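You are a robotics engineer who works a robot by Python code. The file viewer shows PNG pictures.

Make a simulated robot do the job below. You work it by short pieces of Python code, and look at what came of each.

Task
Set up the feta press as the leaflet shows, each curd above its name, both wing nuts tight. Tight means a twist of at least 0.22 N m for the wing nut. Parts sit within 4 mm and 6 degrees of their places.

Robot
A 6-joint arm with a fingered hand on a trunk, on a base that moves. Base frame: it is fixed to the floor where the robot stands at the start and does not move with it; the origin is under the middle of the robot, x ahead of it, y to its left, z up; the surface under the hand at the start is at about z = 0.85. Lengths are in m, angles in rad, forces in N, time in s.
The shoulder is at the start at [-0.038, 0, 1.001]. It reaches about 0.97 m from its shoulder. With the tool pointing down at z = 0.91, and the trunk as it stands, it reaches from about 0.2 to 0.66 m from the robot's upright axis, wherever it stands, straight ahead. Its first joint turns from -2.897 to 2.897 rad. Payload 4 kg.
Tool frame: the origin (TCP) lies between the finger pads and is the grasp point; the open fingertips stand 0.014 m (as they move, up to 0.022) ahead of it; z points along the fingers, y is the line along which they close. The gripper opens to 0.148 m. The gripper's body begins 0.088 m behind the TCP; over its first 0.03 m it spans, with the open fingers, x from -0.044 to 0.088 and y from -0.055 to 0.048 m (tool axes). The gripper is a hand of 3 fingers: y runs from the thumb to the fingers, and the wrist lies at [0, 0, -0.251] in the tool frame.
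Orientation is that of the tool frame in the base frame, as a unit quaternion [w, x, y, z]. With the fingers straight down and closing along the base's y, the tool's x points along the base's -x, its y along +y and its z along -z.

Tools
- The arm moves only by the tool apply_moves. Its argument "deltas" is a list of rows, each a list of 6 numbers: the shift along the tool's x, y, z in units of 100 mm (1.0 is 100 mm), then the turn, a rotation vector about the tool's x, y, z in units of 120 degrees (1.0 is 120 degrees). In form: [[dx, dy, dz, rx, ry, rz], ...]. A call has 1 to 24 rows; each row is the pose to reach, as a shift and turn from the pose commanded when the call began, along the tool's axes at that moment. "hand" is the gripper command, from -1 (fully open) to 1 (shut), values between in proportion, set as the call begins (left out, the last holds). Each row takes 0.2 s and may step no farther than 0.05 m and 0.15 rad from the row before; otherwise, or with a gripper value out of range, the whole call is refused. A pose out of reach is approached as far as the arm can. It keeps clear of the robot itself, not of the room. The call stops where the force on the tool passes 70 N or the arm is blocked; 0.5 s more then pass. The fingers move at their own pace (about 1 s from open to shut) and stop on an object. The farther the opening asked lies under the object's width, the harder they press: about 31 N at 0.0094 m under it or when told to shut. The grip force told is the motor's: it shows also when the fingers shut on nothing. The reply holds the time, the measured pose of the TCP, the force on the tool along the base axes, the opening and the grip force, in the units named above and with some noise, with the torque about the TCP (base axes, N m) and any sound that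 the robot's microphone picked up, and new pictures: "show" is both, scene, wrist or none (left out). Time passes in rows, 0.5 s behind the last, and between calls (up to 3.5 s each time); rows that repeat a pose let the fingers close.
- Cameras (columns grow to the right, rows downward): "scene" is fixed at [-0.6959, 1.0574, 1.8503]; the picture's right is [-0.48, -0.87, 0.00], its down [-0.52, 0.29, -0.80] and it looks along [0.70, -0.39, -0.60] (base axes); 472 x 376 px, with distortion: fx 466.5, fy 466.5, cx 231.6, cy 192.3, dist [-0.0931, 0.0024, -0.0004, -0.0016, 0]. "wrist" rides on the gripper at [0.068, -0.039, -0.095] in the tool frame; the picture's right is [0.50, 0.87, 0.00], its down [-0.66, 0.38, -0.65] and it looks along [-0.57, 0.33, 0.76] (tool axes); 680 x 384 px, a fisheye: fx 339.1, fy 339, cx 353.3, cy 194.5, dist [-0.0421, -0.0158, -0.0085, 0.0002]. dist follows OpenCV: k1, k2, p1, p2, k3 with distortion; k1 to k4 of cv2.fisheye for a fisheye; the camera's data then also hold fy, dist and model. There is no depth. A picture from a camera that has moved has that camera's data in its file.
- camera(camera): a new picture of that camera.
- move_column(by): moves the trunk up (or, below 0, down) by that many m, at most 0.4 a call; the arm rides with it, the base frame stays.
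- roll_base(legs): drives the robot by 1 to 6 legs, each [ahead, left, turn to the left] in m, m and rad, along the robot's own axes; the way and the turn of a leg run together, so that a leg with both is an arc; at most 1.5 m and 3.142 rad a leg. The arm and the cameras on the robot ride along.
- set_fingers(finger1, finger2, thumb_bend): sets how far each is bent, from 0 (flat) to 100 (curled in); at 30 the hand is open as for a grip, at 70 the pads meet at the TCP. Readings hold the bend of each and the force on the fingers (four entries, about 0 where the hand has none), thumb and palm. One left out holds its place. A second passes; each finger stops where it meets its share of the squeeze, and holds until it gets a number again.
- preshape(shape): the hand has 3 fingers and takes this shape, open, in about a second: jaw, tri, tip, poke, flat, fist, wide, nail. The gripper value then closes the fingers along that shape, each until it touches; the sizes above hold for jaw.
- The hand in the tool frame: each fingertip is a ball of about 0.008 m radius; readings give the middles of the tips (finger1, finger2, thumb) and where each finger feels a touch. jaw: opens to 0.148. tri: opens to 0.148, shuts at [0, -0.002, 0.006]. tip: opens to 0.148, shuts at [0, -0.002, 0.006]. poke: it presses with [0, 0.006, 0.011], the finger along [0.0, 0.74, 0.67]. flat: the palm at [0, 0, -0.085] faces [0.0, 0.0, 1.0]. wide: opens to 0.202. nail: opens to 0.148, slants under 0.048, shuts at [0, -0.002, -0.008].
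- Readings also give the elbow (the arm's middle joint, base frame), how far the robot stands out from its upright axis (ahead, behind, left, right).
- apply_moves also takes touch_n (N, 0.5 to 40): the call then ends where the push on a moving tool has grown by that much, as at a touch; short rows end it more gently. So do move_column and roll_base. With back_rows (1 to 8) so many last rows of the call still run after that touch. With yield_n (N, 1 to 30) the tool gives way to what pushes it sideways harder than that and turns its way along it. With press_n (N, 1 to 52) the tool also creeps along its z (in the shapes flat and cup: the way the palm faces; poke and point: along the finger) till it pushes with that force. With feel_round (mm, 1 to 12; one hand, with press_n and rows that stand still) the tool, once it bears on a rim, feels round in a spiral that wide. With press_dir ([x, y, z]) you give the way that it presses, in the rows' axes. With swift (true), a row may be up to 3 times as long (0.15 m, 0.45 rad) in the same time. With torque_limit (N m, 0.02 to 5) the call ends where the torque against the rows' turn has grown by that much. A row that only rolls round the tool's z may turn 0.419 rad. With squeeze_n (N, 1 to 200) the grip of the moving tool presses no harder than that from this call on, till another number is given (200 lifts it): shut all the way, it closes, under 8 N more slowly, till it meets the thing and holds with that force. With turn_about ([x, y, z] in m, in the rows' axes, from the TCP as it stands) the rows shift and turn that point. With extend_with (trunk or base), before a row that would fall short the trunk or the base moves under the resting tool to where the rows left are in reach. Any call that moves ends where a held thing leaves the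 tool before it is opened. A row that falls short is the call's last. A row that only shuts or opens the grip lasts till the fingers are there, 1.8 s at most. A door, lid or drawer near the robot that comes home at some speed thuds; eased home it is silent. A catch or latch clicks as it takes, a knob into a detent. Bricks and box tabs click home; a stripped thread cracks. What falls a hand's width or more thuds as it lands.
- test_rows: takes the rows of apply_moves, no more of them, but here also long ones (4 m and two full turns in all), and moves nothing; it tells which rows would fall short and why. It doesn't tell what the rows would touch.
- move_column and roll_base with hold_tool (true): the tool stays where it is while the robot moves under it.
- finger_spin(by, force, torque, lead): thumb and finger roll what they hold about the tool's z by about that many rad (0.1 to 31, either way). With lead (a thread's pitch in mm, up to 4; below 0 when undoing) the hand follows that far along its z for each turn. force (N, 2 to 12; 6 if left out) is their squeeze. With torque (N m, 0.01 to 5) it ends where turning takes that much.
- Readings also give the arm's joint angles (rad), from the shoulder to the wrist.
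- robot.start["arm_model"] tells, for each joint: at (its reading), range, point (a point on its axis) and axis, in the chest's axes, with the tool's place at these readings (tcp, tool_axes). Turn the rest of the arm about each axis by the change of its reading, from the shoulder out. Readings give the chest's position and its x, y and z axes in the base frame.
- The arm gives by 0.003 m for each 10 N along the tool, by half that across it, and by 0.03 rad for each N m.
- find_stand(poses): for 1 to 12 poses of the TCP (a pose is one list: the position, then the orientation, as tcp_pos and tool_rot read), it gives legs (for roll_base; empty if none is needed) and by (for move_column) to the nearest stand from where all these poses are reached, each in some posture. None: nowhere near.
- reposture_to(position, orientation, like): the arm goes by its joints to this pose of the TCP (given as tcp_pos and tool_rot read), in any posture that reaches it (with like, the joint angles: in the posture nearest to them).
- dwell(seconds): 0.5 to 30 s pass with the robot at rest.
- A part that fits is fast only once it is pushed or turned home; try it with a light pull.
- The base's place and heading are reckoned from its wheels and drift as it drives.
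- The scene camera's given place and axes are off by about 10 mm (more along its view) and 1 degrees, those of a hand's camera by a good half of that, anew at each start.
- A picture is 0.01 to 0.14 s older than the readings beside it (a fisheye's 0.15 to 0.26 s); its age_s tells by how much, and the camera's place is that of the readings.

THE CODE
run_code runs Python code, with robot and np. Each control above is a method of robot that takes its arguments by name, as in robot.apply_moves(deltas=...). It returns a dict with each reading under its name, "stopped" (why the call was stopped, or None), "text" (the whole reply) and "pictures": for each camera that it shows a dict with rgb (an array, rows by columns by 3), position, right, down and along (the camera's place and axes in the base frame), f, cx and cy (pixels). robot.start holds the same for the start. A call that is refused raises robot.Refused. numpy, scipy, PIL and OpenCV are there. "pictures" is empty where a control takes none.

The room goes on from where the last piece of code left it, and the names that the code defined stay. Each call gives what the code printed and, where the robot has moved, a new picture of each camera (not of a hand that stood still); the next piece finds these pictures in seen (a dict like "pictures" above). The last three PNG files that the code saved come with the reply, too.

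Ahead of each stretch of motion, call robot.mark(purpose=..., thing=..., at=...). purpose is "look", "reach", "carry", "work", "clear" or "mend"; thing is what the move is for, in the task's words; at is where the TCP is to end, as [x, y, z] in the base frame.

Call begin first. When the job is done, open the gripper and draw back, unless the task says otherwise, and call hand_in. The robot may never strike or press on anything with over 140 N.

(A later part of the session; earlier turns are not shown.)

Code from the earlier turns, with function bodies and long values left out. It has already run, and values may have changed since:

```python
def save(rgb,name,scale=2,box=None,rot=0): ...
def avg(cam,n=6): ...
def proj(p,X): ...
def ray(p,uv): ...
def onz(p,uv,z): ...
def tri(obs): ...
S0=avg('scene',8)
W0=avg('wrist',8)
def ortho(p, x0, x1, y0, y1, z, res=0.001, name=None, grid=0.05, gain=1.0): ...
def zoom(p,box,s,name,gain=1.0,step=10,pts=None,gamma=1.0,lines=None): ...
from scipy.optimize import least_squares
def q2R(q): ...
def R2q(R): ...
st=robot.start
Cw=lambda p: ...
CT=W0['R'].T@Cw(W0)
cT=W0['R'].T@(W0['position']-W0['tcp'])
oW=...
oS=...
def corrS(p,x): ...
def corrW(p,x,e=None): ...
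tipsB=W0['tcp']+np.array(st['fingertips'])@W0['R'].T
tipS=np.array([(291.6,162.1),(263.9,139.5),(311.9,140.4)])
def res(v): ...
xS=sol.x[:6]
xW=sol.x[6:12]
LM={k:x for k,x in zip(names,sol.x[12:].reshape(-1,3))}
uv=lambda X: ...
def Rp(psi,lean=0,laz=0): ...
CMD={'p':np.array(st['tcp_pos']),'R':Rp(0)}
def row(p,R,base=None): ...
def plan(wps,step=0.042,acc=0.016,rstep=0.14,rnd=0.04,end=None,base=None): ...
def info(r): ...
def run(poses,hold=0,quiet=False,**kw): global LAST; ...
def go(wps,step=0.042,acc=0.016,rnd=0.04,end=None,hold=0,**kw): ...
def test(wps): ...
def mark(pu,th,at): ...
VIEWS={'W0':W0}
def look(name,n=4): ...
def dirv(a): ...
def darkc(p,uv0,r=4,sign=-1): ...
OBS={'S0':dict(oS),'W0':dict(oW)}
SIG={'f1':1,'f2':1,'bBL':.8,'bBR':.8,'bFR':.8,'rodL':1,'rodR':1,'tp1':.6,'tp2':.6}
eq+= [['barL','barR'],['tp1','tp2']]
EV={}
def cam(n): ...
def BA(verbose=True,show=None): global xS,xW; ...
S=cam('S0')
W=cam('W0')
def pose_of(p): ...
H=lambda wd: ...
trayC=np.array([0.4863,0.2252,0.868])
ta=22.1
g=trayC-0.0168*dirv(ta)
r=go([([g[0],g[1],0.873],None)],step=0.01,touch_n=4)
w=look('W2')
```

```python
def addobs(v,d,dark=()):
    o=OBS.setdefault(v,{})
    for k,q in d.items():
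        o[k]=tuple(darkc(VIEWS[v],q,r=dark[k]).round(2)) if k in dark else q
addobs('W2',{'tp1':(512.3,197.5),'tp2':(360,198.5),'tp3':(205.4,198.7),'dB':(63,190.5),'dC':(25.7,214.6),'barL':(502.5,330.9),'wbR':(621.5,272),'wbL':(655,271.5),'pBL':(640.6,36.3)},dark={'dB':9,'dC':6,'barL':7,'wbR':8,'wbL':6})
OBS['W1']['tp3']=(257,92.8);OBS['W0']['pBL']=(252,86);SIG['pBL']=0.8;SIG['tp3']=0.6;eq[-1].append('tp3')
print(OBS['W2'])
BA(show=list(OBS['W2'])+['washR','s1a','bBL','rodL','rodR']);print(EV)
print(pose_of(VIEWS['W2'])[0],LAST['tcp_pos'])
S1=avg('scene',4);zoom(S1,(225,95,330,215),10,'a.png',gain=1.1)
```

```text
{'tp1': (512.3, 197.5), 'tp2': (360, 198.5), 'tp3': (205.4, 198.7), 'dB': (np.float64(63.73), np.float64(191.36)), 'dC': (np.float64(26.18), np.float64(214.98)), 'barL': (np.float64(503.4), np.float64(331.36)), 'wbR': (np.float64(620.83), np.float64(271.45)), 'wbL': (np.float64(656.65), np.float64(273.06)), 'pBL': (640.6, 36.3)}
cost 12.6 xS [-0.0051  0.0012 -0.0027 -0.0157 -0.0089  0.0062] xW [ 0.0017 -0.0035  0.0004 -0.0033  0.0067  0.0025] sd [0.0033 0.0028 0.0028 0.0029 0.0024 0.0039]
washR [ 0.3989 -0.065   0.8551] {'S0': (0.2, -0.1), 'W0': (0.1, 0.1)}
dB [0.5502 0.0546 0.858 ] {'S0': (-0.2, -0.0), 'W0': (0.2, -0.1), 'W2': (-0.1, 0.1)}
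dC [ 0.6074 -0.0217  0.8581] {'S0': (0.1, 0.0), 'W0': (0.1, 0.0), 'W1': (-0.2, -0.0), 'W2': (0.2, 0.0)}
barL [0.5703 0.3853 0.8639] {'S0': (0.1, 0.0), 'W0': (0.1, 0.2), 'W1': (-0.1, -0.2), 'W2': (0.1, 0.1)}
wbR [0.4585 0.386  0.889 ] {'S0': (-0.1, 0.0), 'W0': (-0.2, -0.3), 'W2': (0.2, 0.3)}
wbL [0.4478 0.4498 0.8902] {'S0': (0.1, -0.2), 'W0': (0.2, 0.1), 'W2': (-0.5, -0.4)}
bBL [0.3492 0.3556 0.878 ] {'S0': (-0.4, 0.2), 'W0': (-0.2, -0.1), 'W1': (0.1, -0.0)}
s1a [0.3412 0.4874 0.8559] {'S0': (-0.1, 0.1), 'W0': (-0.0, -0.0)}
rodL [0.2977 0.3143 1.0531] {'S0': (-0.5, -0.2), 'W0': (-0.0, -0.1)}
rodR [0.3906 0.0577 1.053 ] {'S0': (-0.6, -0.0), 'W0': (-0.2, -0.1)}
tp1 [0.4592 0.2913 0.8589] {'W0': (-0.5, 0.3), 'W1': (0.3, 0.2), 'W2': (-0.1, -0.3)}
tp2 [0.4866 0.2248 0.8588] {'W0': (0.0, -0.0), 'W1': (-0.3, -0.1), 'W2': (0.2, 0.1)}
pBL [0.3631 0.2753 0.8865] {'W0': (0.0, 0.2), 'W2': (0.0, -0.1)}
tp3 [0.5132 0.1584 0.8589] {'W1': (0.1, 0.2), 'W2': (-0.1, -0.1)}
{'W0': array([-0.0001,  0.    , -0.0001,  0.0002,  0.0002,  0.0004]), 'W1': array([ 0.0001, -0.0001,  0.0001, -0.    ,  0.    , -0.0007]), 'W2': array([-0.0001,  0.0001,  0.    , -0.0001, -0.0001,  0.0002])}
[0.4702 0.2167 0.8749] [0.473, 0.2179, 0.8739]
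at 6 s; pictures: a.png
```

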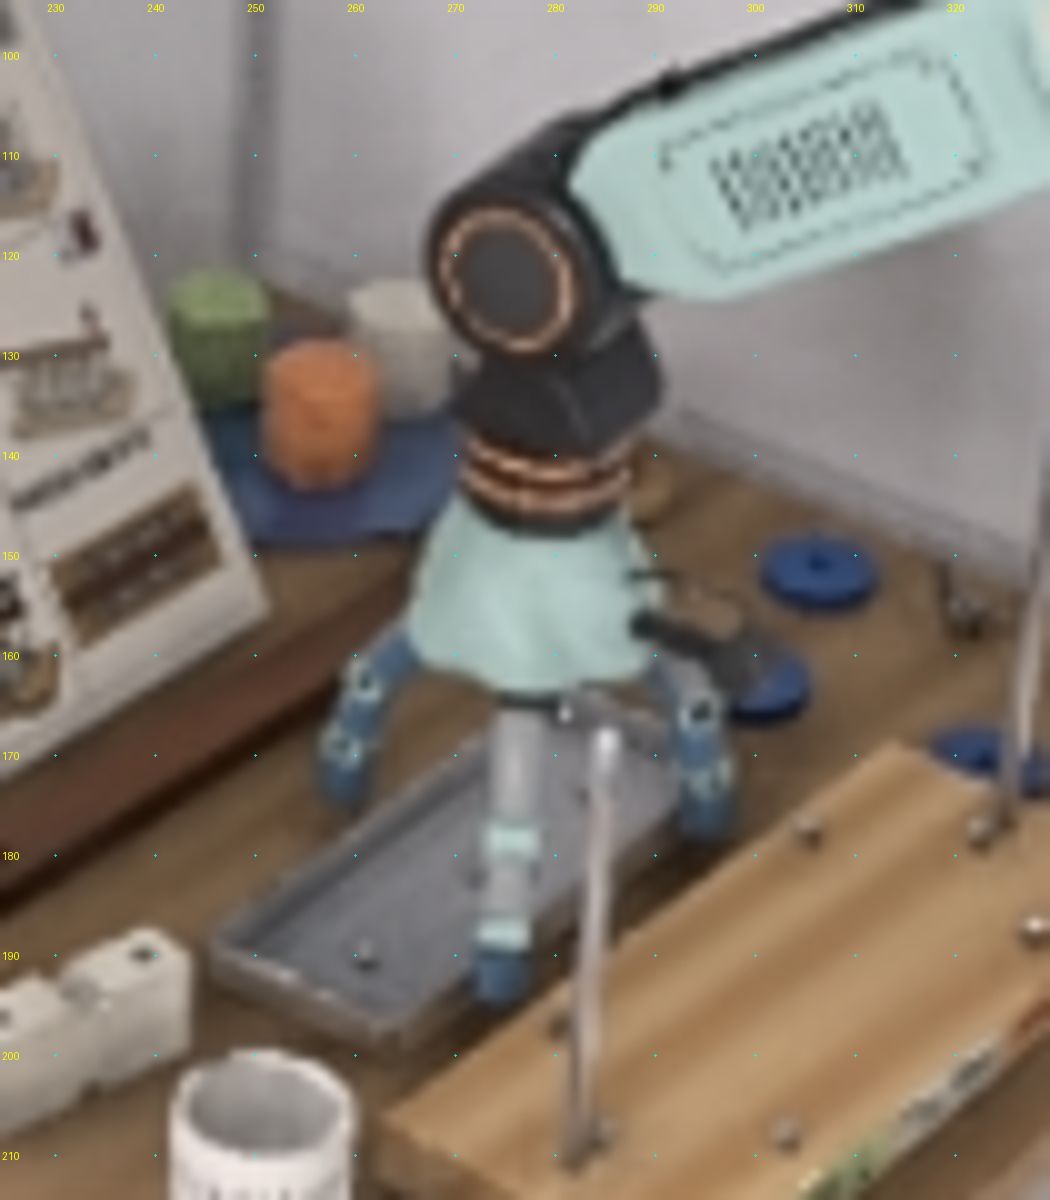

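```python
PAIRS=[(np.array(st['tcp_pos']),W0),(np.array([0.4683,0.2195,0.9994]),VIEWS['W1']),(np.array(LAST['tcp_pos']),VIEWS['W2'])]
def here(pair=True):
    """tool pose from the hand camera's own (steadier) place"""
    p=robot.camera(camera='wrist')['pictures']['wrist']
    if pair: PAIRS.append((np.array(LAST['tcp_pos']),{k:v for k,v in p.items() if k!='rgb'}))
    return pose_of(p)
r=go([(CMD['p']+[0.0005,0.002,-0.007],None)],step=0.01,touch_n=4)
print(here())
r=run([(CMD['p'],CMD['R'])],hand=1,squeeze_n=12)
print(r['fingertips'],r['bend'],r['text'])
w=look('W3');print(here())
zoom(w,(0,0,680,384),2.3,'a.png',gain=1.3,step=20)
```

```text
t 6.4 stop: None | tcp [0.4731, 0.2186, 0.8655] d_mm [ 1.9 -2.3 -0.5] drot [0.0001 0.002  0.0038] F [-1.7, -0.4, 0.7] M [-0.03, 0.04, -0.02] w 0.1398 gf 0.1 [0.2, 0.0, 0.0, 0.0, 0.7, 0.1]
    ['touch: [-, -, [-0.0065, -0.0737, -0.0014]]', "joints allow a turn about the tool's z of: [3.84, -1.92]"]
(array([0.4718, 0.2176, 0.8679]), array([[-0.9909,  0.135 , -0.0013],
       [ 0.135 ,  0.9909,  0.001 ],
       [ 0.0014,  0.0008, -1.    ]]))
t 7.1 stop: None | tcp [0.473, 0.2187, 0.8656] d_mm [ 1.8 -2.2 -0.4] drot [0.0001 0.002  0.0078] F [-0.5, -0.3, 1.4] M [-0.01, 0.02, 0.07] w 0.1307 gf 0.1 [0.6, 0.1, 0.0, 0.1, 0.0, 0.0]
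    ['mean force: [-0.47, -0.36, -0.03]', 'touch: [[0.0555, 0.04, 0.0041], -, -]', "joints allow a turn about the tool's z of: [3.84, -1.92]"]
[[0.0618, 0.0343, 0.0064], [-0.0614, 0.0342, 0.0068], [0.0001, -0.0751, 0.0061]] [36.0, 36.0, 34.0] t: 7.1
tcp_pos: [0.473, 0.2187, 0.8656]
tool_rot: [-0.001, 0.065, 0.998, 0.0]
wrist_force: [-0.5, -0.3, 1.4]
mean force: [-0.47, -0.36, -0.03]
moment: [-0.01, 0.02, 0.07]
width: 0.1307
finger_force: 0.1
shape: jaw
bend: [36.0, 36.0, 34.0]
finger forces: [0.6, 0.1, 0.0, 0.1, 0.0, 0.0]
fingertips: [[0.0618, 0.0343, 0.0064], [-0.0614, 0.0342, 0.0068], [0.0001, -0.0751, 0.0061]]
touch: [[0.0555, 0.04, 0.0041], -, -]
joint angles: [-0.428, 0.445, 0.0, 1.55, -0.098, 0.97, -0.962]
elbow: [0.1979, 0.0805, 1.2821]
joints allow a turn about the tool's z of: [3.84, -1.92]
trunk travel left (down, up): [-0.15, 0.167]
robot x, y, heading: [-0.0004, -0.002, -0.001]
stands out: [0.554, 0.316, 0.329, 0.26]
chest position: [-0.066, 0.0005, 1.0051]
chest axes: [[0.9806, 0.0, -0.196], [0.0, 1.0, 0.0], [0.196, 0.0, 0.9806]]
(array([0.472 , 0.2177, 0.8681]), array([[-0.9911,  0.1336, -0.0008],
       [ 0.1335,  0.991 ,  0.0016],
       [ 0.0011,  0.0015, -1.    ]]))
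at 8 s; pictures: scene, wrist, a.png
```

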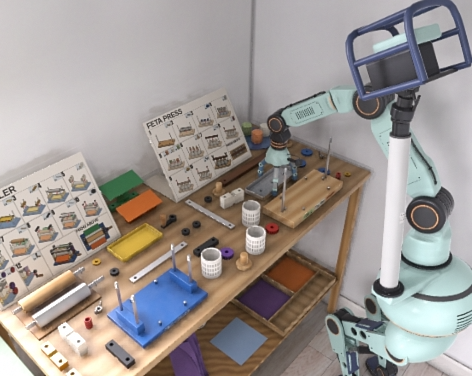

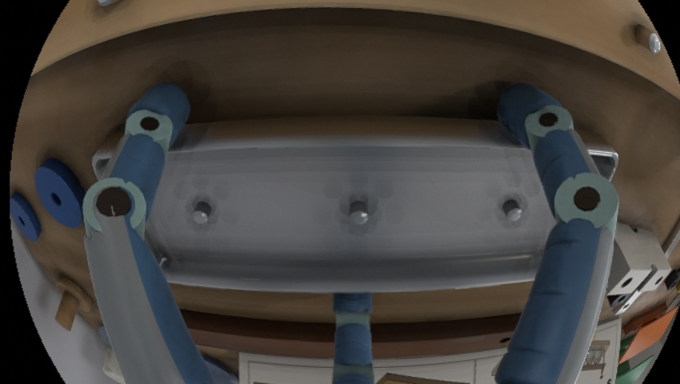

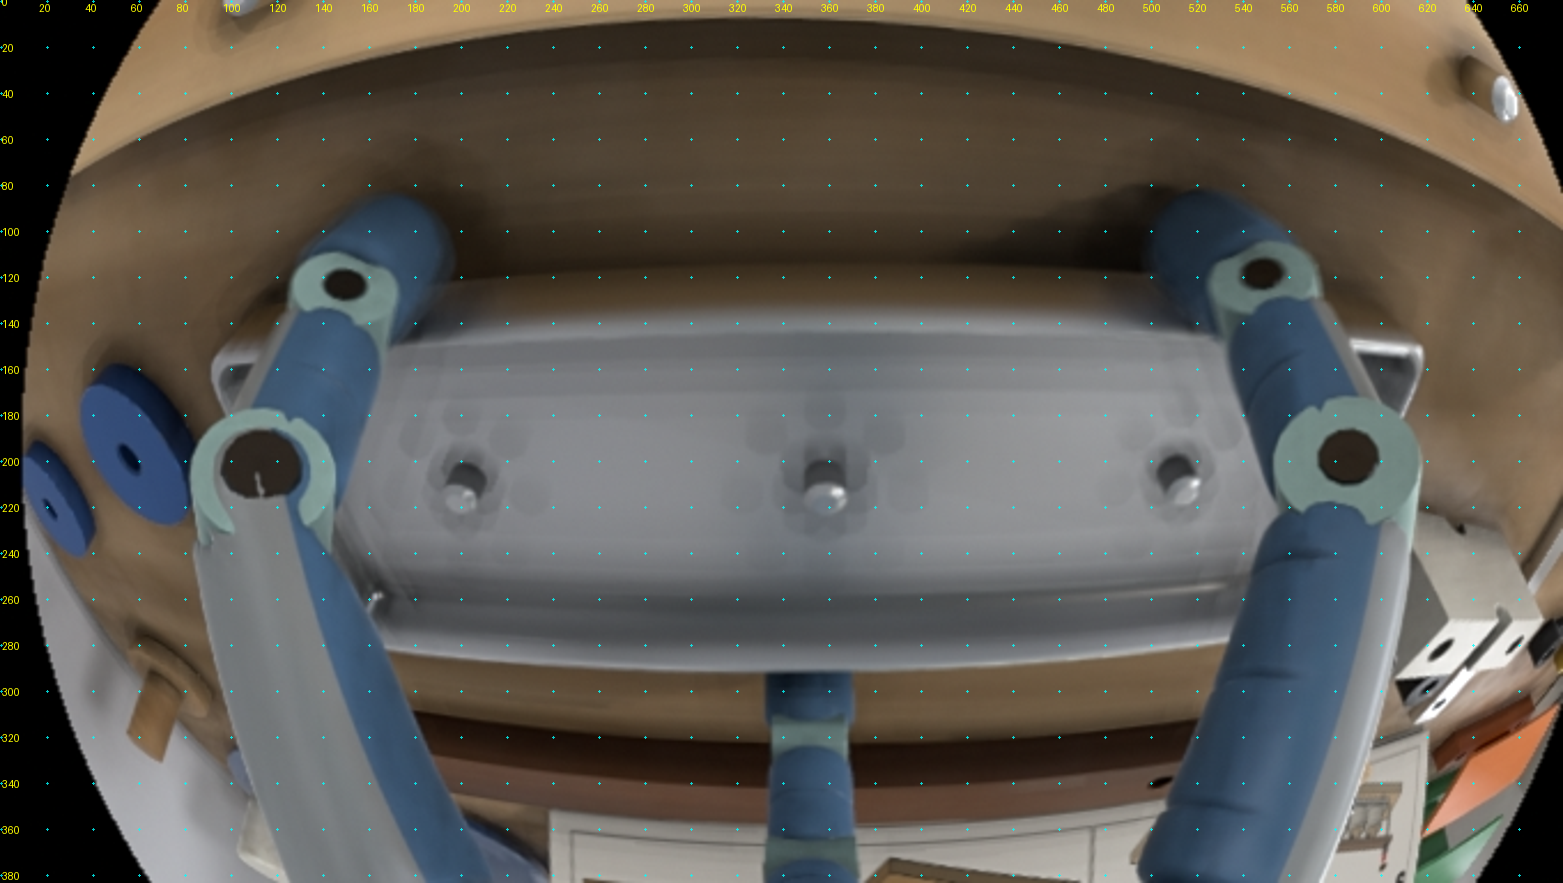

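```python
r=robot.dwell(seconds=0.8);LAST=r;info(r);print(r['fingertips'],r['bend'])
w=look('W3');print(here())
zoom(w,(0,0,680,384),2.3,'a.png',gain=1.3,step=20)
```

```text
t 8.7 stop: None | tcp [0.4724, 0.2189, 0.8664] d_mm [ 1.2 -2.   0.4] drot [0.0024 0.0058 0.0038] F [0.3, 0.2, 0.5] M [0.03, 0.15, -0.03] w 0.1162 gf 11.5 [7.4, 11.8, 0.0, 0.0, 6.4, 0.1]
    ['mean force: [-0.84, 0.55, 0.64]', 'touch: [[0.0501, 0.0307, 0.01], [-0.0529, 0.031, 0.0072], [-0.0049, -0.0609, 0.0034]]']
[[0.0536, 0.0267, 0.0082], [-0.0577, 0.0333, 0.0055], [-0.0008, -0.0644, 0.0067]] [42.0, 39.0, 39.0]
(array([0.4706, 0.2202, 0.8673]), array([[-0.9908,  0.1354, -0.0061],
       [ 0.1353,  0.9908,  0.0012],
       [ 0.0064,  0.0004, -1.0001]]))
at 9 s; pictures: scene, wrist, a.png
```

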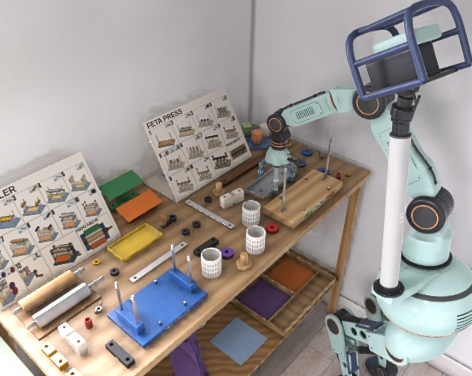

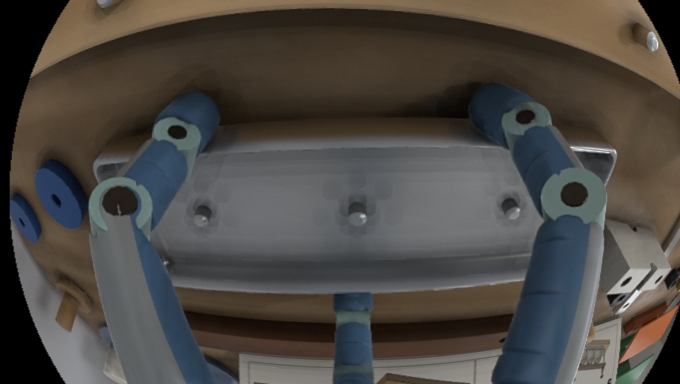

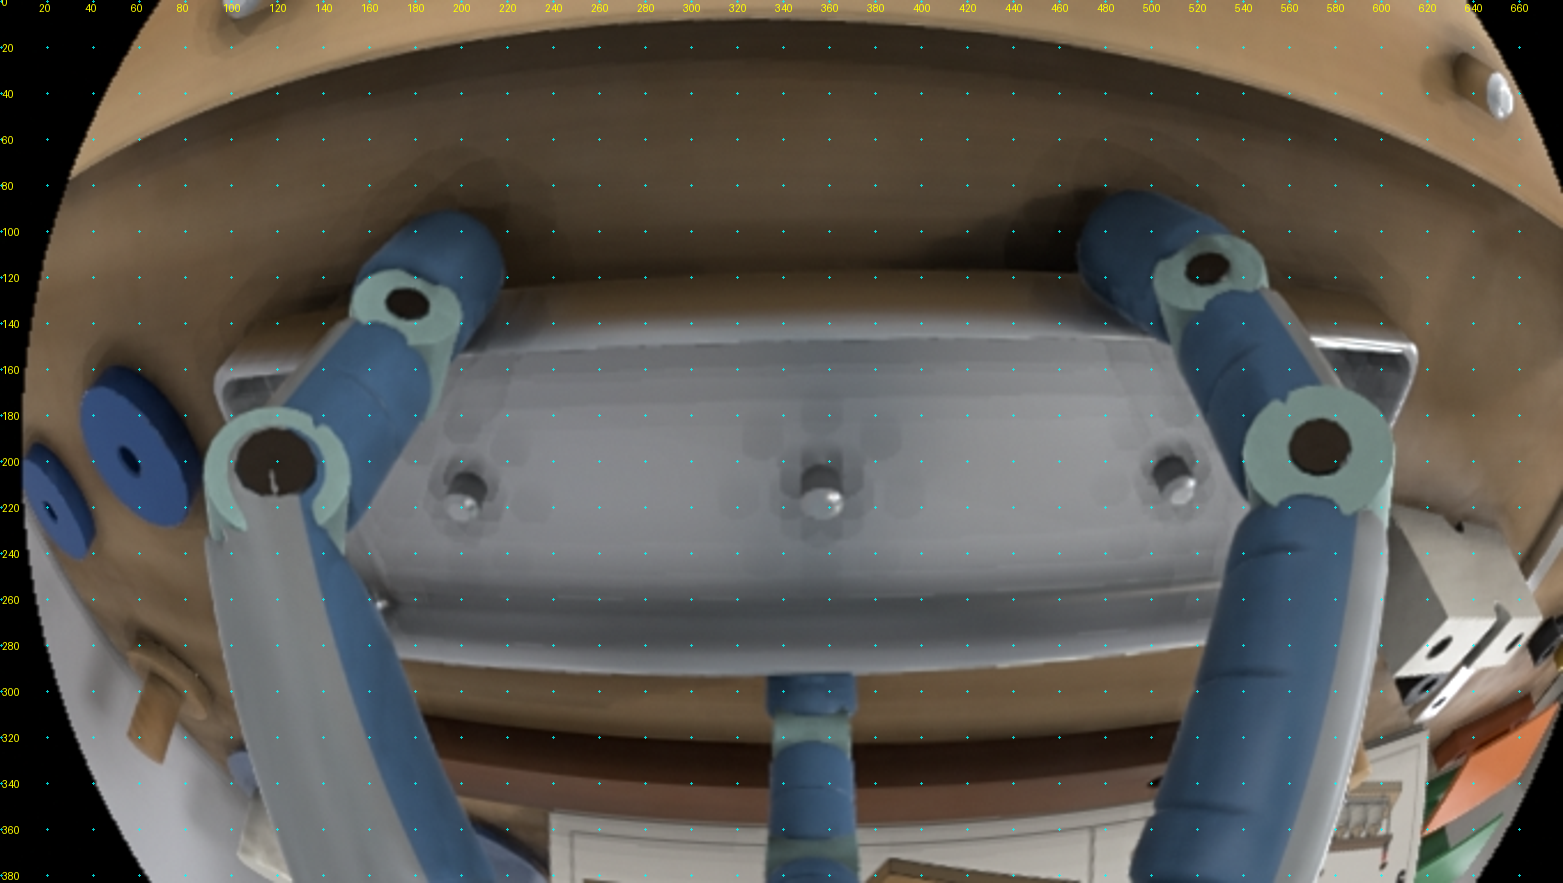

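```python
ba=19.9;BC=np.array([0.3442,0.186,0.878])
g=BC-0.019*dirv(ba)
mark('carry','drip tray',[g[0],g[1],0.896])
p0=CMD['p'].copy()
r=go([(p0+[-0.003,0.008,0.062],Rp(ba-29)),([g[0]+0.03,g[1]+0.011,0.93],Rp(ba-30)),([g[0],g[1],0.92],None)],step=0.03,acc=0.01,rnd=0.03)
print(r['fingertips'])
w=look('W4');print(here())
zoom(w,(0,0,680,384),2.3,'a.png',gain=1.3,step=20)
```

```text
t 11.2 stop: None | tcp [0.328, 0.1769, 0.9211] d_mm [ 1.7 -2.6  1.1] drot [-0.0043 -0.0036  0.    ] F [0.7, 1.6, -2.4] M [-0.05, 0.03, -0.01] w 0.1151 gf 11.8 [6.5, 12.3, 0.1, 0.1, 6.1, 0.0]
    ['touch: [[0.0476, 0.0279, 0.008], [-0.0542, 0.0313, 0.0075], [-0.0049, -0.0601, 0.0028]]', "joints allow a turn about the tool's z of: [3.84, -2.094]"]
[[0.0519, 0.025, 0.008], [-0.0576, 0.0328, 0.0053], [-0.0001, -0.0625, 0.0084]]
(array([0.3252, 0.1768, 0.9214]), array([[-0.9843,  0.1766,  0.0055],
       [ 0.1766,  0.9844, -0.0015],
       [-0.0056, -0.0003, -1.    ]]))
at 11 s; pictures: scene, wrist, a.png
```

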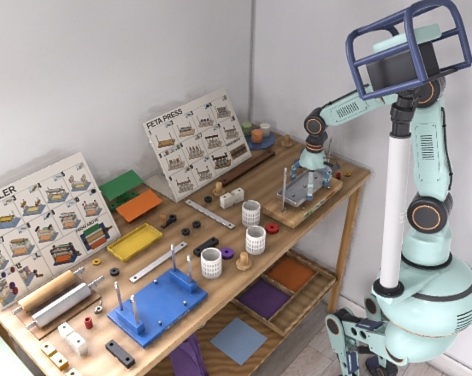

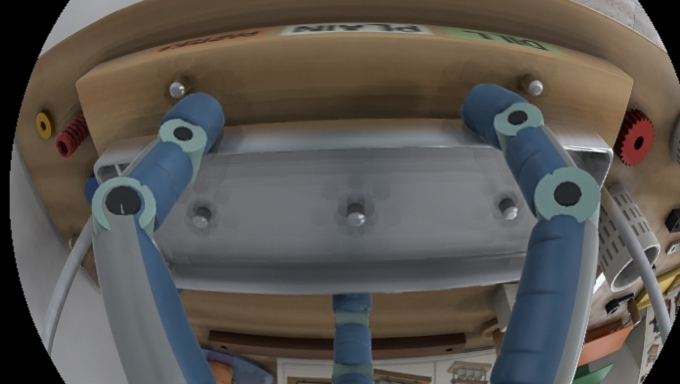

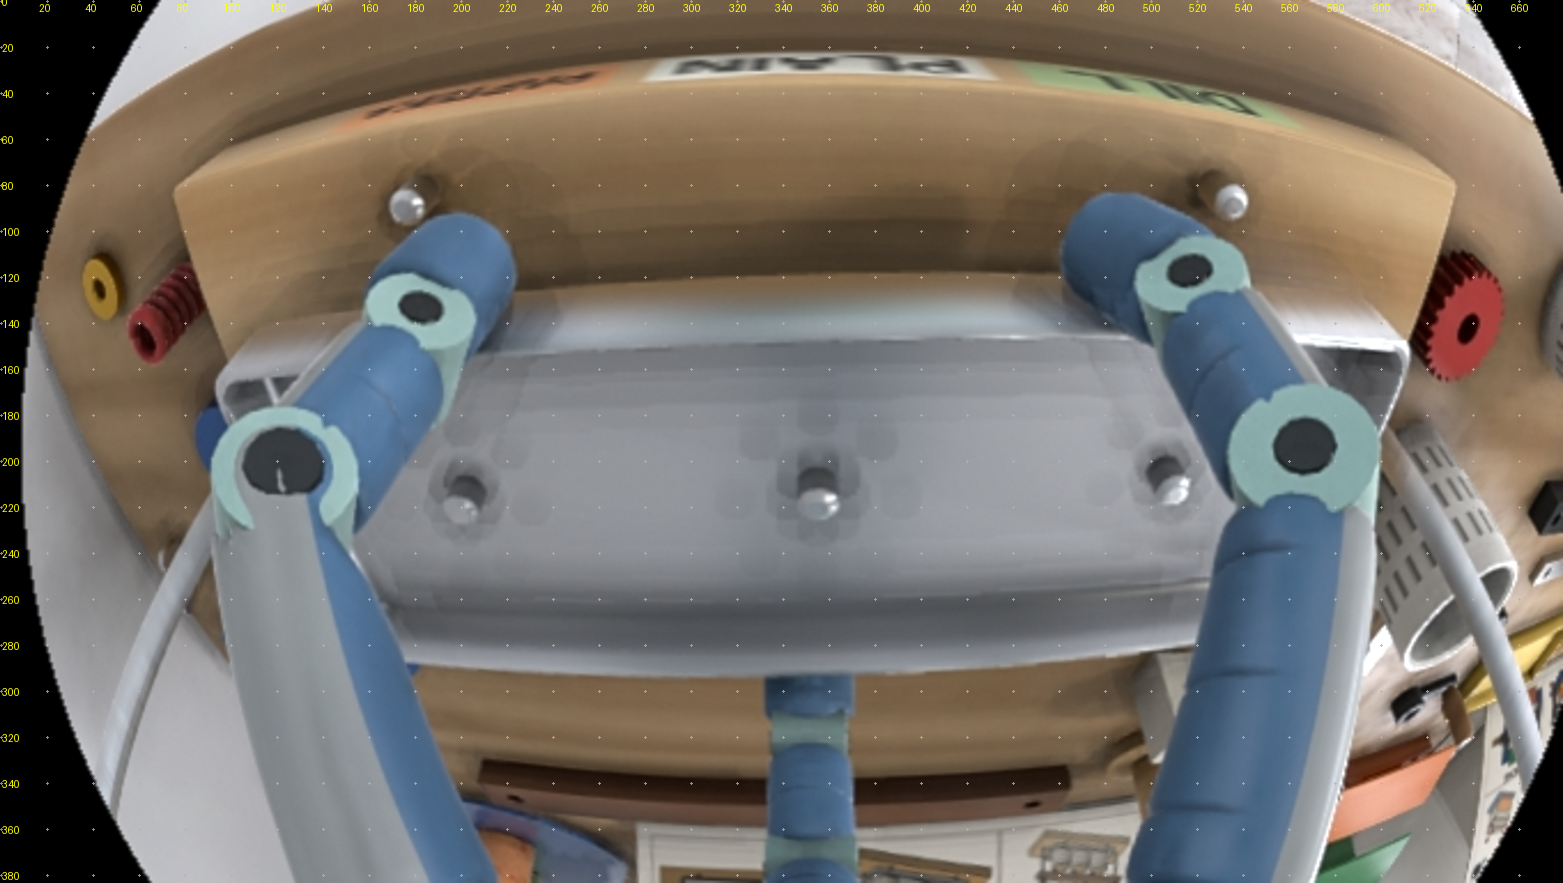

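```python
addobs('W4',{'pFR':(176.3,88.8),'pFL':(534.5,87),'washR':(43,125),'slvR':(62,145),'gR':(638,142),'barR':(223.6,346.5),'barL':(448.5,349),'bFR':(75.2,82.5),'bFL':(631.8,79.5)},dark={'washR':6,'gR':8,'barR':5,'barL':5})
OBS['W0'].update({'pFR':(142.3,14.9),'pFL':(256.5,10.7)});SIG.update({'pFR':.6,'pFL':.6,'bFL':.8,'slvR':.8});eq+=[['pFR','pFL','pBL']];eq[3].append('bFL')
BA(show=list(OBS['W4'])+['pBL','bBL','bBR','rodL','rodR']);print(EV['W4'])
w=cam('W4');W=cam('W0')
zp=LM['pFL'][2]
ends=onz(W,[(287.4,51.8),(120.7,50.6)],zp);print('end pins',ends,np.linalg.norm(ends[0]-ends[1]),ends.mean(0))
print('diag centre',(LM['pFR']+LM['pBL'])/2,'corners',np.mean([LM[k] for k in ['bFL','bFR','bBL','bBR']],0),'rods',(LM['rodL']+LM['rodR'])/2)
ang=lambda a,b:np.degrees(np.arctan2(b[0]-a[0],a[1]-b[1]))
print('angles',ang(LM['pFL'],LM['pFR']),ang(*ends),ang(LM['bFL'],LM['bFR']),ang(LM['bBL'],LM['bBR']),'gap',np.linalg.norm(LM['pFL']-LM['pBL']))
print('spacing',np.linalg.norm(LM['tp1']-LM['tp3'])/2)
px=np.array([(510.3,211.3),(354.5,218.5),(200,221)])
def rs(x):
    d=np.array([-np.sin(x[3])*np.cos(x[4]),np.cos(x[3])*np.cos(x[4]),np.sin(x[4])])
    return (proj(w,x[:3]+np.outer([0.0717,0,-0.0717],d))-px).ravel()
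s=least_squares(rs,[0.344,0.186,0.915,0.35,0]);print(s.x[:3],np.degrees(s.x[3:]),s.fun)
zoom(w,(160,160,560,260),4,'a.png',gain=1.3,pts=px)
```

```text
cost 18.4 xS [-0.0087  0.0031 -0.0012 -0.014  -0.0107  0.0058] xW [ 0.002  -0.0017 -0.0004 -0.0037  0.0062  0.0033] sd [0.0031 0.0026 0.0027 0.0024 0.0022 0.0032]
washR [ 0.3987 -0.0637  0.855 ] {'S0': (0.1, -0.1), 'W0': (0.2, 0.1), 'W4': (-0.0, -0.0)}
slvR [ 0.3921 -0.0119  0.8759] {'S0': (0.3, -0.2), 'W0': (-0.1, -0.6), 'W4': (0.1, 0.2)}
barL [0.5705 0.3871 0.8644] {'S0': (0.1, 0.0), 'W0': (0.1, 0.2), 'W1': (-0.1, -0.2), 'W2': (-0.0, 0.0), 'W4': (0.1, 0.1)}
barR [0.6666 0.1277 0.8644] {'S0': (-0.1, 0.1), 'W1': (-0.1, -0.0), 'W4': (0.1, 0.0)}
bBL [0.3491 0.3575 0.8785] {'S0': (-0.4, 0.1), 'W0': (-0.2, 0.0), 'W1': (0.1, -0.1)}
bBR [0.4598 0.0562 0.8785] {'S0': (-0.5, -0.0), 'W0': (-0.3, 0.1), 'W1': (0.0, -0.1)}
bFR [0.339  0.0131 0.8785] {'S0': (0.0, 0.3), 'W0': (0.5, -0.3), 'W4': (-0.2, 0.2)}
bFL [0.2301 0.3108 0.8785] {'S0': (0.2, 0.7), 'W4': (-0.1, 0.1)}
gR [0.2597 0.3759 0.8628] {'S0': (-0.0, -0.0), 'W0': (0.0, -0.1), 'W4': (-0.0, 0.0)}
rodL [0.2974 0.3161 1.0535] {'S0': (-0.6, -0.2), 'W0': (-0.0, -0.1)}
rodR [0.3901 0.059  1.0535] {'S0': (-0.7, -0.1), 'W0': (-0.2, -0.2)}
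pBL [0.363  0.277  0.8872] {'W0': (-0.1, 0.3), 'W2': (0.1, -0.1)}
pFR [0.3258 0.0926 0.8872] {'W0': (-0.1, -0.2), 'W4': (0.0, 0.0)}
pFL [0.2707 0.2429 0.8873] {'W0': (0.3, -0.5), 'W4': (-0.1, 0.1)}
[ 0.0015  0.0001  0.0003  0.0001 -0.0003  0.0002]
end pins [[0.3027 0.2982 0.8873]
 [0.386  0.071  0.8873]] 0.24198447447902477 [0.3443 0.1846 0.8873]
diag centre [0.3444 0.1848 0.8872] corners [0.3445 0.1844 0.8785] rods [0.3438 0.1876 1.0535]
angles 20.12226917988755 20.13140736771755 20.089722162191947 20.166579427593206 gap 0.09837966251173606
spacing 0.07179358541390855
[0.3488 0.1852 0.9137] [21.6325 -0.4569] [ 0.0079  0.1384 -0.008  -0.2557  0.0008  0.1399]
at 11 s; pictures: a.png
```

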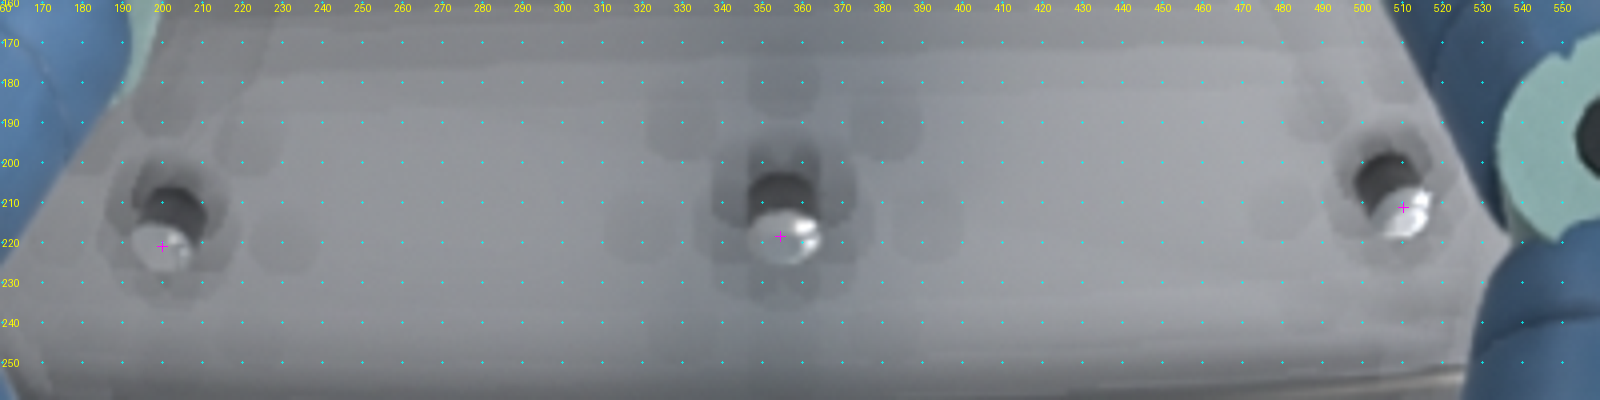

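```python
BC=np.array([0.3444,0.1846,0.8785]);ba=20.12
p0=CMD['p'].copy()
mark('carry','drip tray',p0+[-0.0046,0,-0.026])
r=go([(p0+[-0.0046,0,-0.011],Rp(ba-30-1.7)),(p0+[-0.0046,0,-0.030],None)],step=0.005,acc=0.005,rnd=0.004,touch_n=3)
print(r['fingertips'])
w=look('W5');print(here())
zoom(w,(0,0,680,384),2.3,'a.png',gain=1.3,step=20)
```

```text
t 12.9 stop: stopped in row 6: the force on the tool changed by as much as was asked; the commanded pose now lies on the row's line, as far along as the tool got | tcp [0.3235, 0.1785, 0.9036] d_mm [0. 0. 0.] drot [ 0.0018 -0.0022  0.0018] F [0.3, 0.5, -1.0] M [0.12, -0.03, -0.04] w 0.1145 gf 11.7 [5.4, 11.1, 0.0, 0.0, 5.2, 0.0]
    ['touch: [[0.0457, 0.0294, 0.0083], [-0.0544, 0.0308, 0.0053], [-0.004, -0.0589, 0.004]]', "joints allow a turn about the tool's z of: [3.665, -2.094]", "stopped in row 6: the force on the tool changed by as much as was asked; the commanded pose now lies on the row's line, as far along as the tool got"]
[[0.0513, 0.0262, 0.008], [-0.0602, 0.0323, 0.0056], [0.0001, -0.0616, 0.0077]]
(array([0.3218, 0.1776, 0.9037]), array([[-0.9797,  0.2006,  0.0038],
       [ 0.2007,  0.9796,  0.0018],
       [-0.0033,  0.0026, -1.0001]]))
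at 13 s; pictures: scene, wrist, a.png
```

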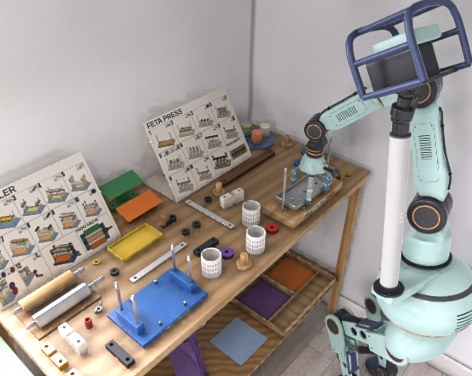

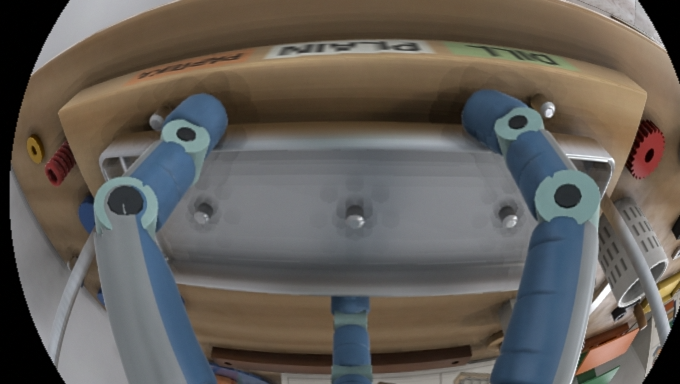

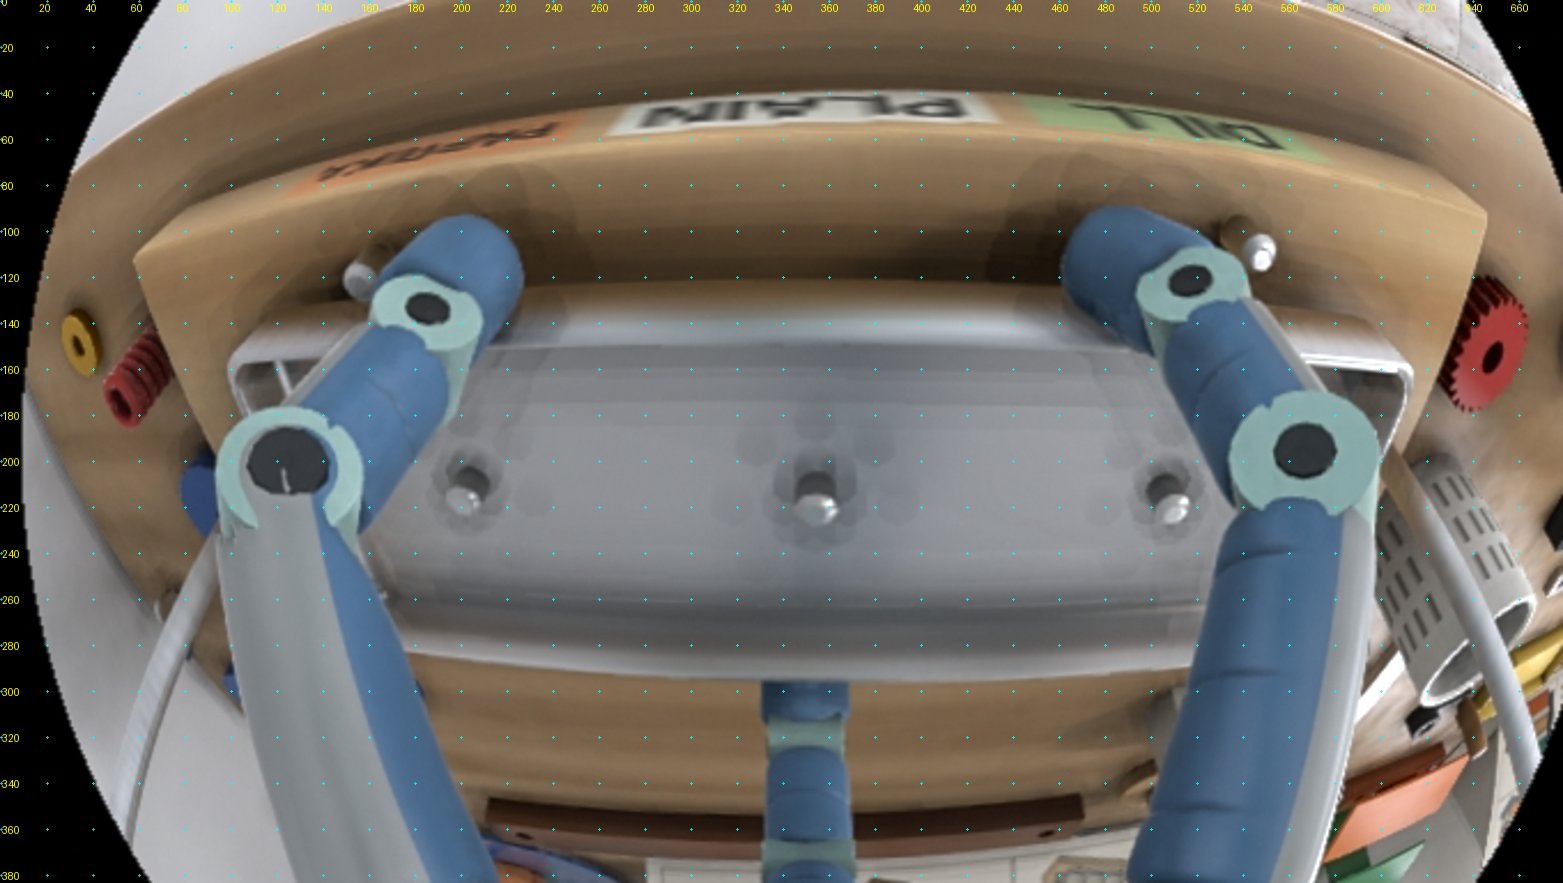

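```python
addobs('W5',{'pFR':(155.5,120.3),'pFL':(547.5,109),'washR':(34,149),'gR':(649,154),'barR':(228,362),'barL':(454,361.5),'bFR':(57.7,111.5),'bFL':(645.6,93)},dark={'washR':6,'gR':8,'barR':5,'barL':5})
BA(show=list(OBS['W5']));print(EV['W5'])
w=cam('W5')
TH=np.radians(20.12);U=np.array([np.cos(TH),np.sin(TH),0]);V=np.array([-np.sin(TH),np.cos(TH),0])
BC=(LM['pFR']+LM['pBL'])/2;BC[2]=LM['bFL'][2]
loc=lambda X:np.stack([(X-BC)@U,(X-BC)@V,np.asarray(X)[...,2]],-1)
px=np.array([(509.5,220),(353.8,220.7),(200.5,217)])
s=least_squares(rs,[0.344,0.186,0.915,0.35,0]);print(loc(s.x[:3]),np.degrees(s.x[3:]),s.fun)
for k in ['pFL','pFR','pBL']: print(k,loc(LM[k]))
# tray rim as measured when it lay on the bench
w1=cam('W1');w2=cam('W2');w3=cam('W3')
zoom(w1,(330,25,375,160),8,'a.png',gain=1.3,step=5)
zoom(w2,(330,90,375,290),6,'b.png',gain=1.3,step=5)
zoom(w,(330,100,375,310),6,'c.png',gain=1.1,step=5)
for nm,ww,a,b in [('W1',w1,25,160),('W2',w2,90,290),('W5',w,100,310)]:
    pr=ww['rgb'][:,315:325].mean((1,2));g=np.diff(pr)
    print(nm,[(i+0.5,round(g[i])) for i in range(a,b) if abs(g[i])>5 and abs(g[i])>=abs(g[i-1]) and abs(g[i])>=abs(g[i+1])])
```

```text
cost 32.7 xS [-0.009   0.0038 -0.     -0.013  -0.0108  0.0051] xW [ 0.0024 -0.0014 -0.0002 -0.0048  0.005   0.0045] sd [0.0031 0.0025 0.0026 0.0024 0.0023 0.003 ]
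washR [ 0.3968 -0.061   0.8569] {'S0': (0.1, -0.3), 'W0': (0.2, 0.0), 'W4': (-0.1, 0.3), 'W5': (0.0, -0.3)}
barL [0.571  0.3878 0.8642] {'S0': (-0.0, 0.1), 'W0': (0.3, 0.2), 'W1': (-0.1, -0.2), 'W2': (-0.1, -0.1), 'W4': (0.1, -0.1), 'W5': (-0.1, 2.6)}
barR [0.6668 0.1278 0.864 ] {'S0': (-0.1, 0.1), 'W1': (-0.1, -0.0), 'W4': (0.2, -0.3), 'W5': (-0.1, 1.0)}
bFR [0.3385 0.0134 0.8784] {'S0': (0.1, 0.3), 'W0': (0.3, -0.3), 'W4': (-0.2, 0.2), 'W5': (0.1, 0.0)}
bFL [0.23   0.3115 0.8784] {'S0': (0.2, 0.8), 'W4': (-0.3, 0.0), 'W5': (0.2, 0.0)}
gR [0.2598 0.3766 0.8628] {'S0': (-0.0, -0.0), 'W0': (-0.0, -0.0), 'W4': (-0.2, 0.2), 'W5': (0.2, -0.2)}
pFR [0.3252 0.0929 0.8873] {'W0': (-0.3, -0.3), 'W4': (-0.3, -0.3), 'W5': (0.5, 0.3)}
pFL [0.2704 0.2438 0.8874] {'W0': (0.4, -0.5), 'W4': (0.4, 0.3), 'W5': (-0.8, -0.2)}
[ 0.0001 -0.0001  0.      0.0006 -0.0034 -0.0001]
[0.0015 0.0002 0.896 ] [18.6957  1.6164] [ 0.0007  0.0374  0.0007 -0.0694 -0.0014  0.038 ]
pFL [-0.049   0.0804  0.8874]
pFR [-0.0495 -0.0801  0.8873]
pBL [0.0495 0.0801 0.8872]
W1 [(28.5, -9), (33.5, 8), (38.5, 15), (41.5, -16), (45.5, 16), (56.5, 5), (128.5, -7), (131.5, -9), (138.5, 6), (143.5, 10), (145.5, -28)]
W2 [(114.5, 6), (118.5, 6), (125.5, -8), (135.5, 5), (150.5, 5), (243.5, -7), (275.5, -17)]
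W5 [(121.5, 10), (138.5, 6), (148.5, -5), (285.5, 5), (294.5, -13)]
at 13 s; pictures: a.png, b.png, c.png
```

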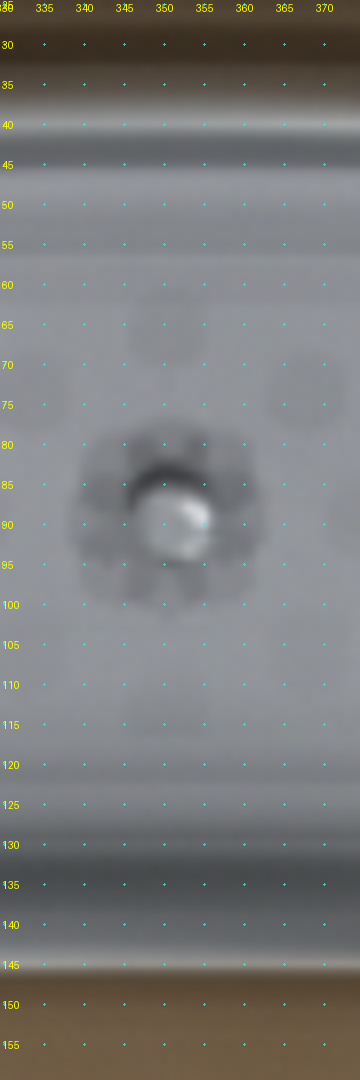

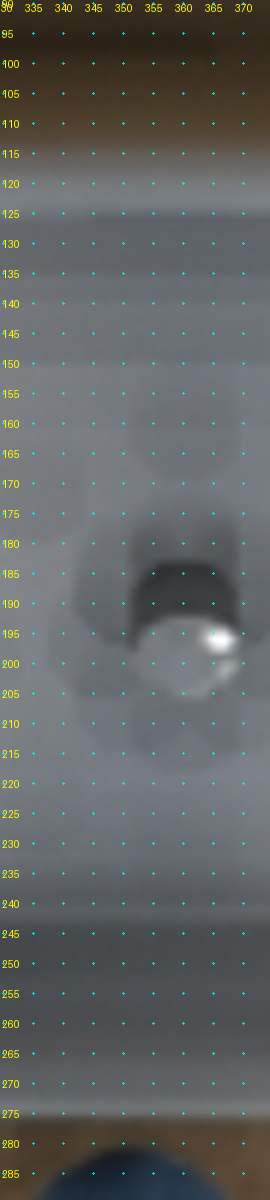

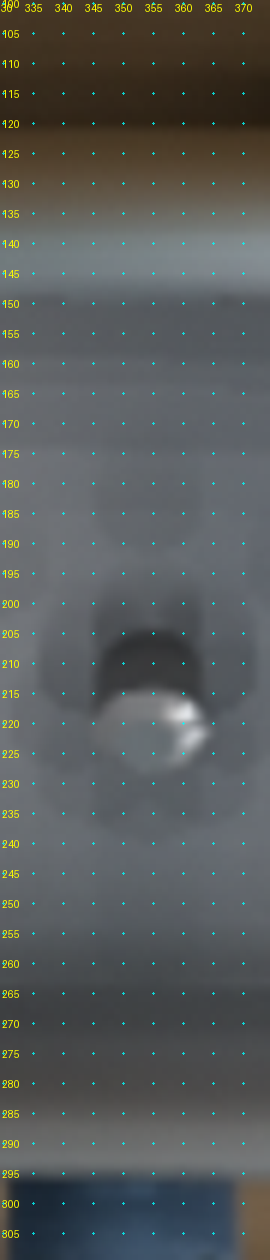

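```python
for k in ['barL','barR']: del OBS['W5'][k]
BA(verbose=False);print(EV['W5'])
w1=cam('W1');w2=cam('W2')
n=dirv(22.1);c=LM['tp2']
for z in (0.866,0.868,0.870): print(z,'far rim',(onz(w1,(320,145.5),z)[0]-c)@n,(onz(w2,(320,275.5),z)[0]-c)@n,'near rim inner',(onz(w1,(320,41.5),z)[0]-c)@n,(onz(w2,(320,125.5),z)[0]-c)@n)
print('near bottom',(onz(w1,(320,33.5),0.851)[0]-c)@n)
w=cam('W5');s=least_squares(rs,[0.344,0.186,0.915,0.35,0]);print(loc(s.x[:3]),np.degrees(s.x[3:]))
p0=CMD['p'].copy();d=-0.0016*U-0.0005*V
mark('carry','drip tray',p0+d+[0,0,-0.008])
r=go([(p0+d+[0,0,0.0005],Rp(ba-30-0.3))],step=0.003,acc=0.003)
w=look('W6');print(here())
zoom(w,(0,0,680,384),2.3,'a.png',gain=1.3,step=20)
```

```text
cost 20.9 xS [-0.0085  0.0034 -0.0012 -0.0139 -0.0107  0.0056] xW [ 0.0019 -0.0015 -0.0004 -0.0036  0.0064  0.0036] sd [0.0031 0.0024 0.0026 0.0024 0.0022 0.0031]
[ 0.0001 -0.0001 -0.0002  0.0001  0.0001  0.0001]
0.866 far rim 0.044849843031235785 0.04720892236257469 near rim inner -0.04038591471287485 -0.03957584080814662
0.868 far rim 0.04359646989950401 0.04443294724417577 near rim inner -0.04089221368696357 -0.04067257596534867
0.87 far rim 0.042343096767772335 0.041656972125776834 near rim inner -0.04139851266105233 -0.04176931112255066
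near bottom -0.0428782741359457
[ 0.0016 -0.0001  0.8957] [18.7477  1.6343]
t 13.5 stop: None | tcp [0.3216, 0.1783, 0.9023] d_mm [-0.6  0.8 -1.8] drot [ 0.004  -0.0004 -0.0026] F [0.6, 0.9, -2.7] M [-0.02, 0.04, -0.03] w 0.1137 gf 12.2 [5.7, 11.7, 0.1, 0.1, 5.6, 0.1]
    ['touch: [[0.046, 0.0267, 0.008], [-0.0547, 0.0304, 0.0063], [-0.0051, -0.0593, 0.0021]]', "joints allow a turn about the tool's z of: [3.84, -2.094]"]
(array([0.3208, 0.1775, 0.9034]), array([[-0.9837,  0.1802,  0.0022],
       [ 0.1801,  0.9837,  0.0042],
       [-0.0014,  0.0047, -1.0001]]))
at 14 s; pictures: scene, wrist, a.png
```

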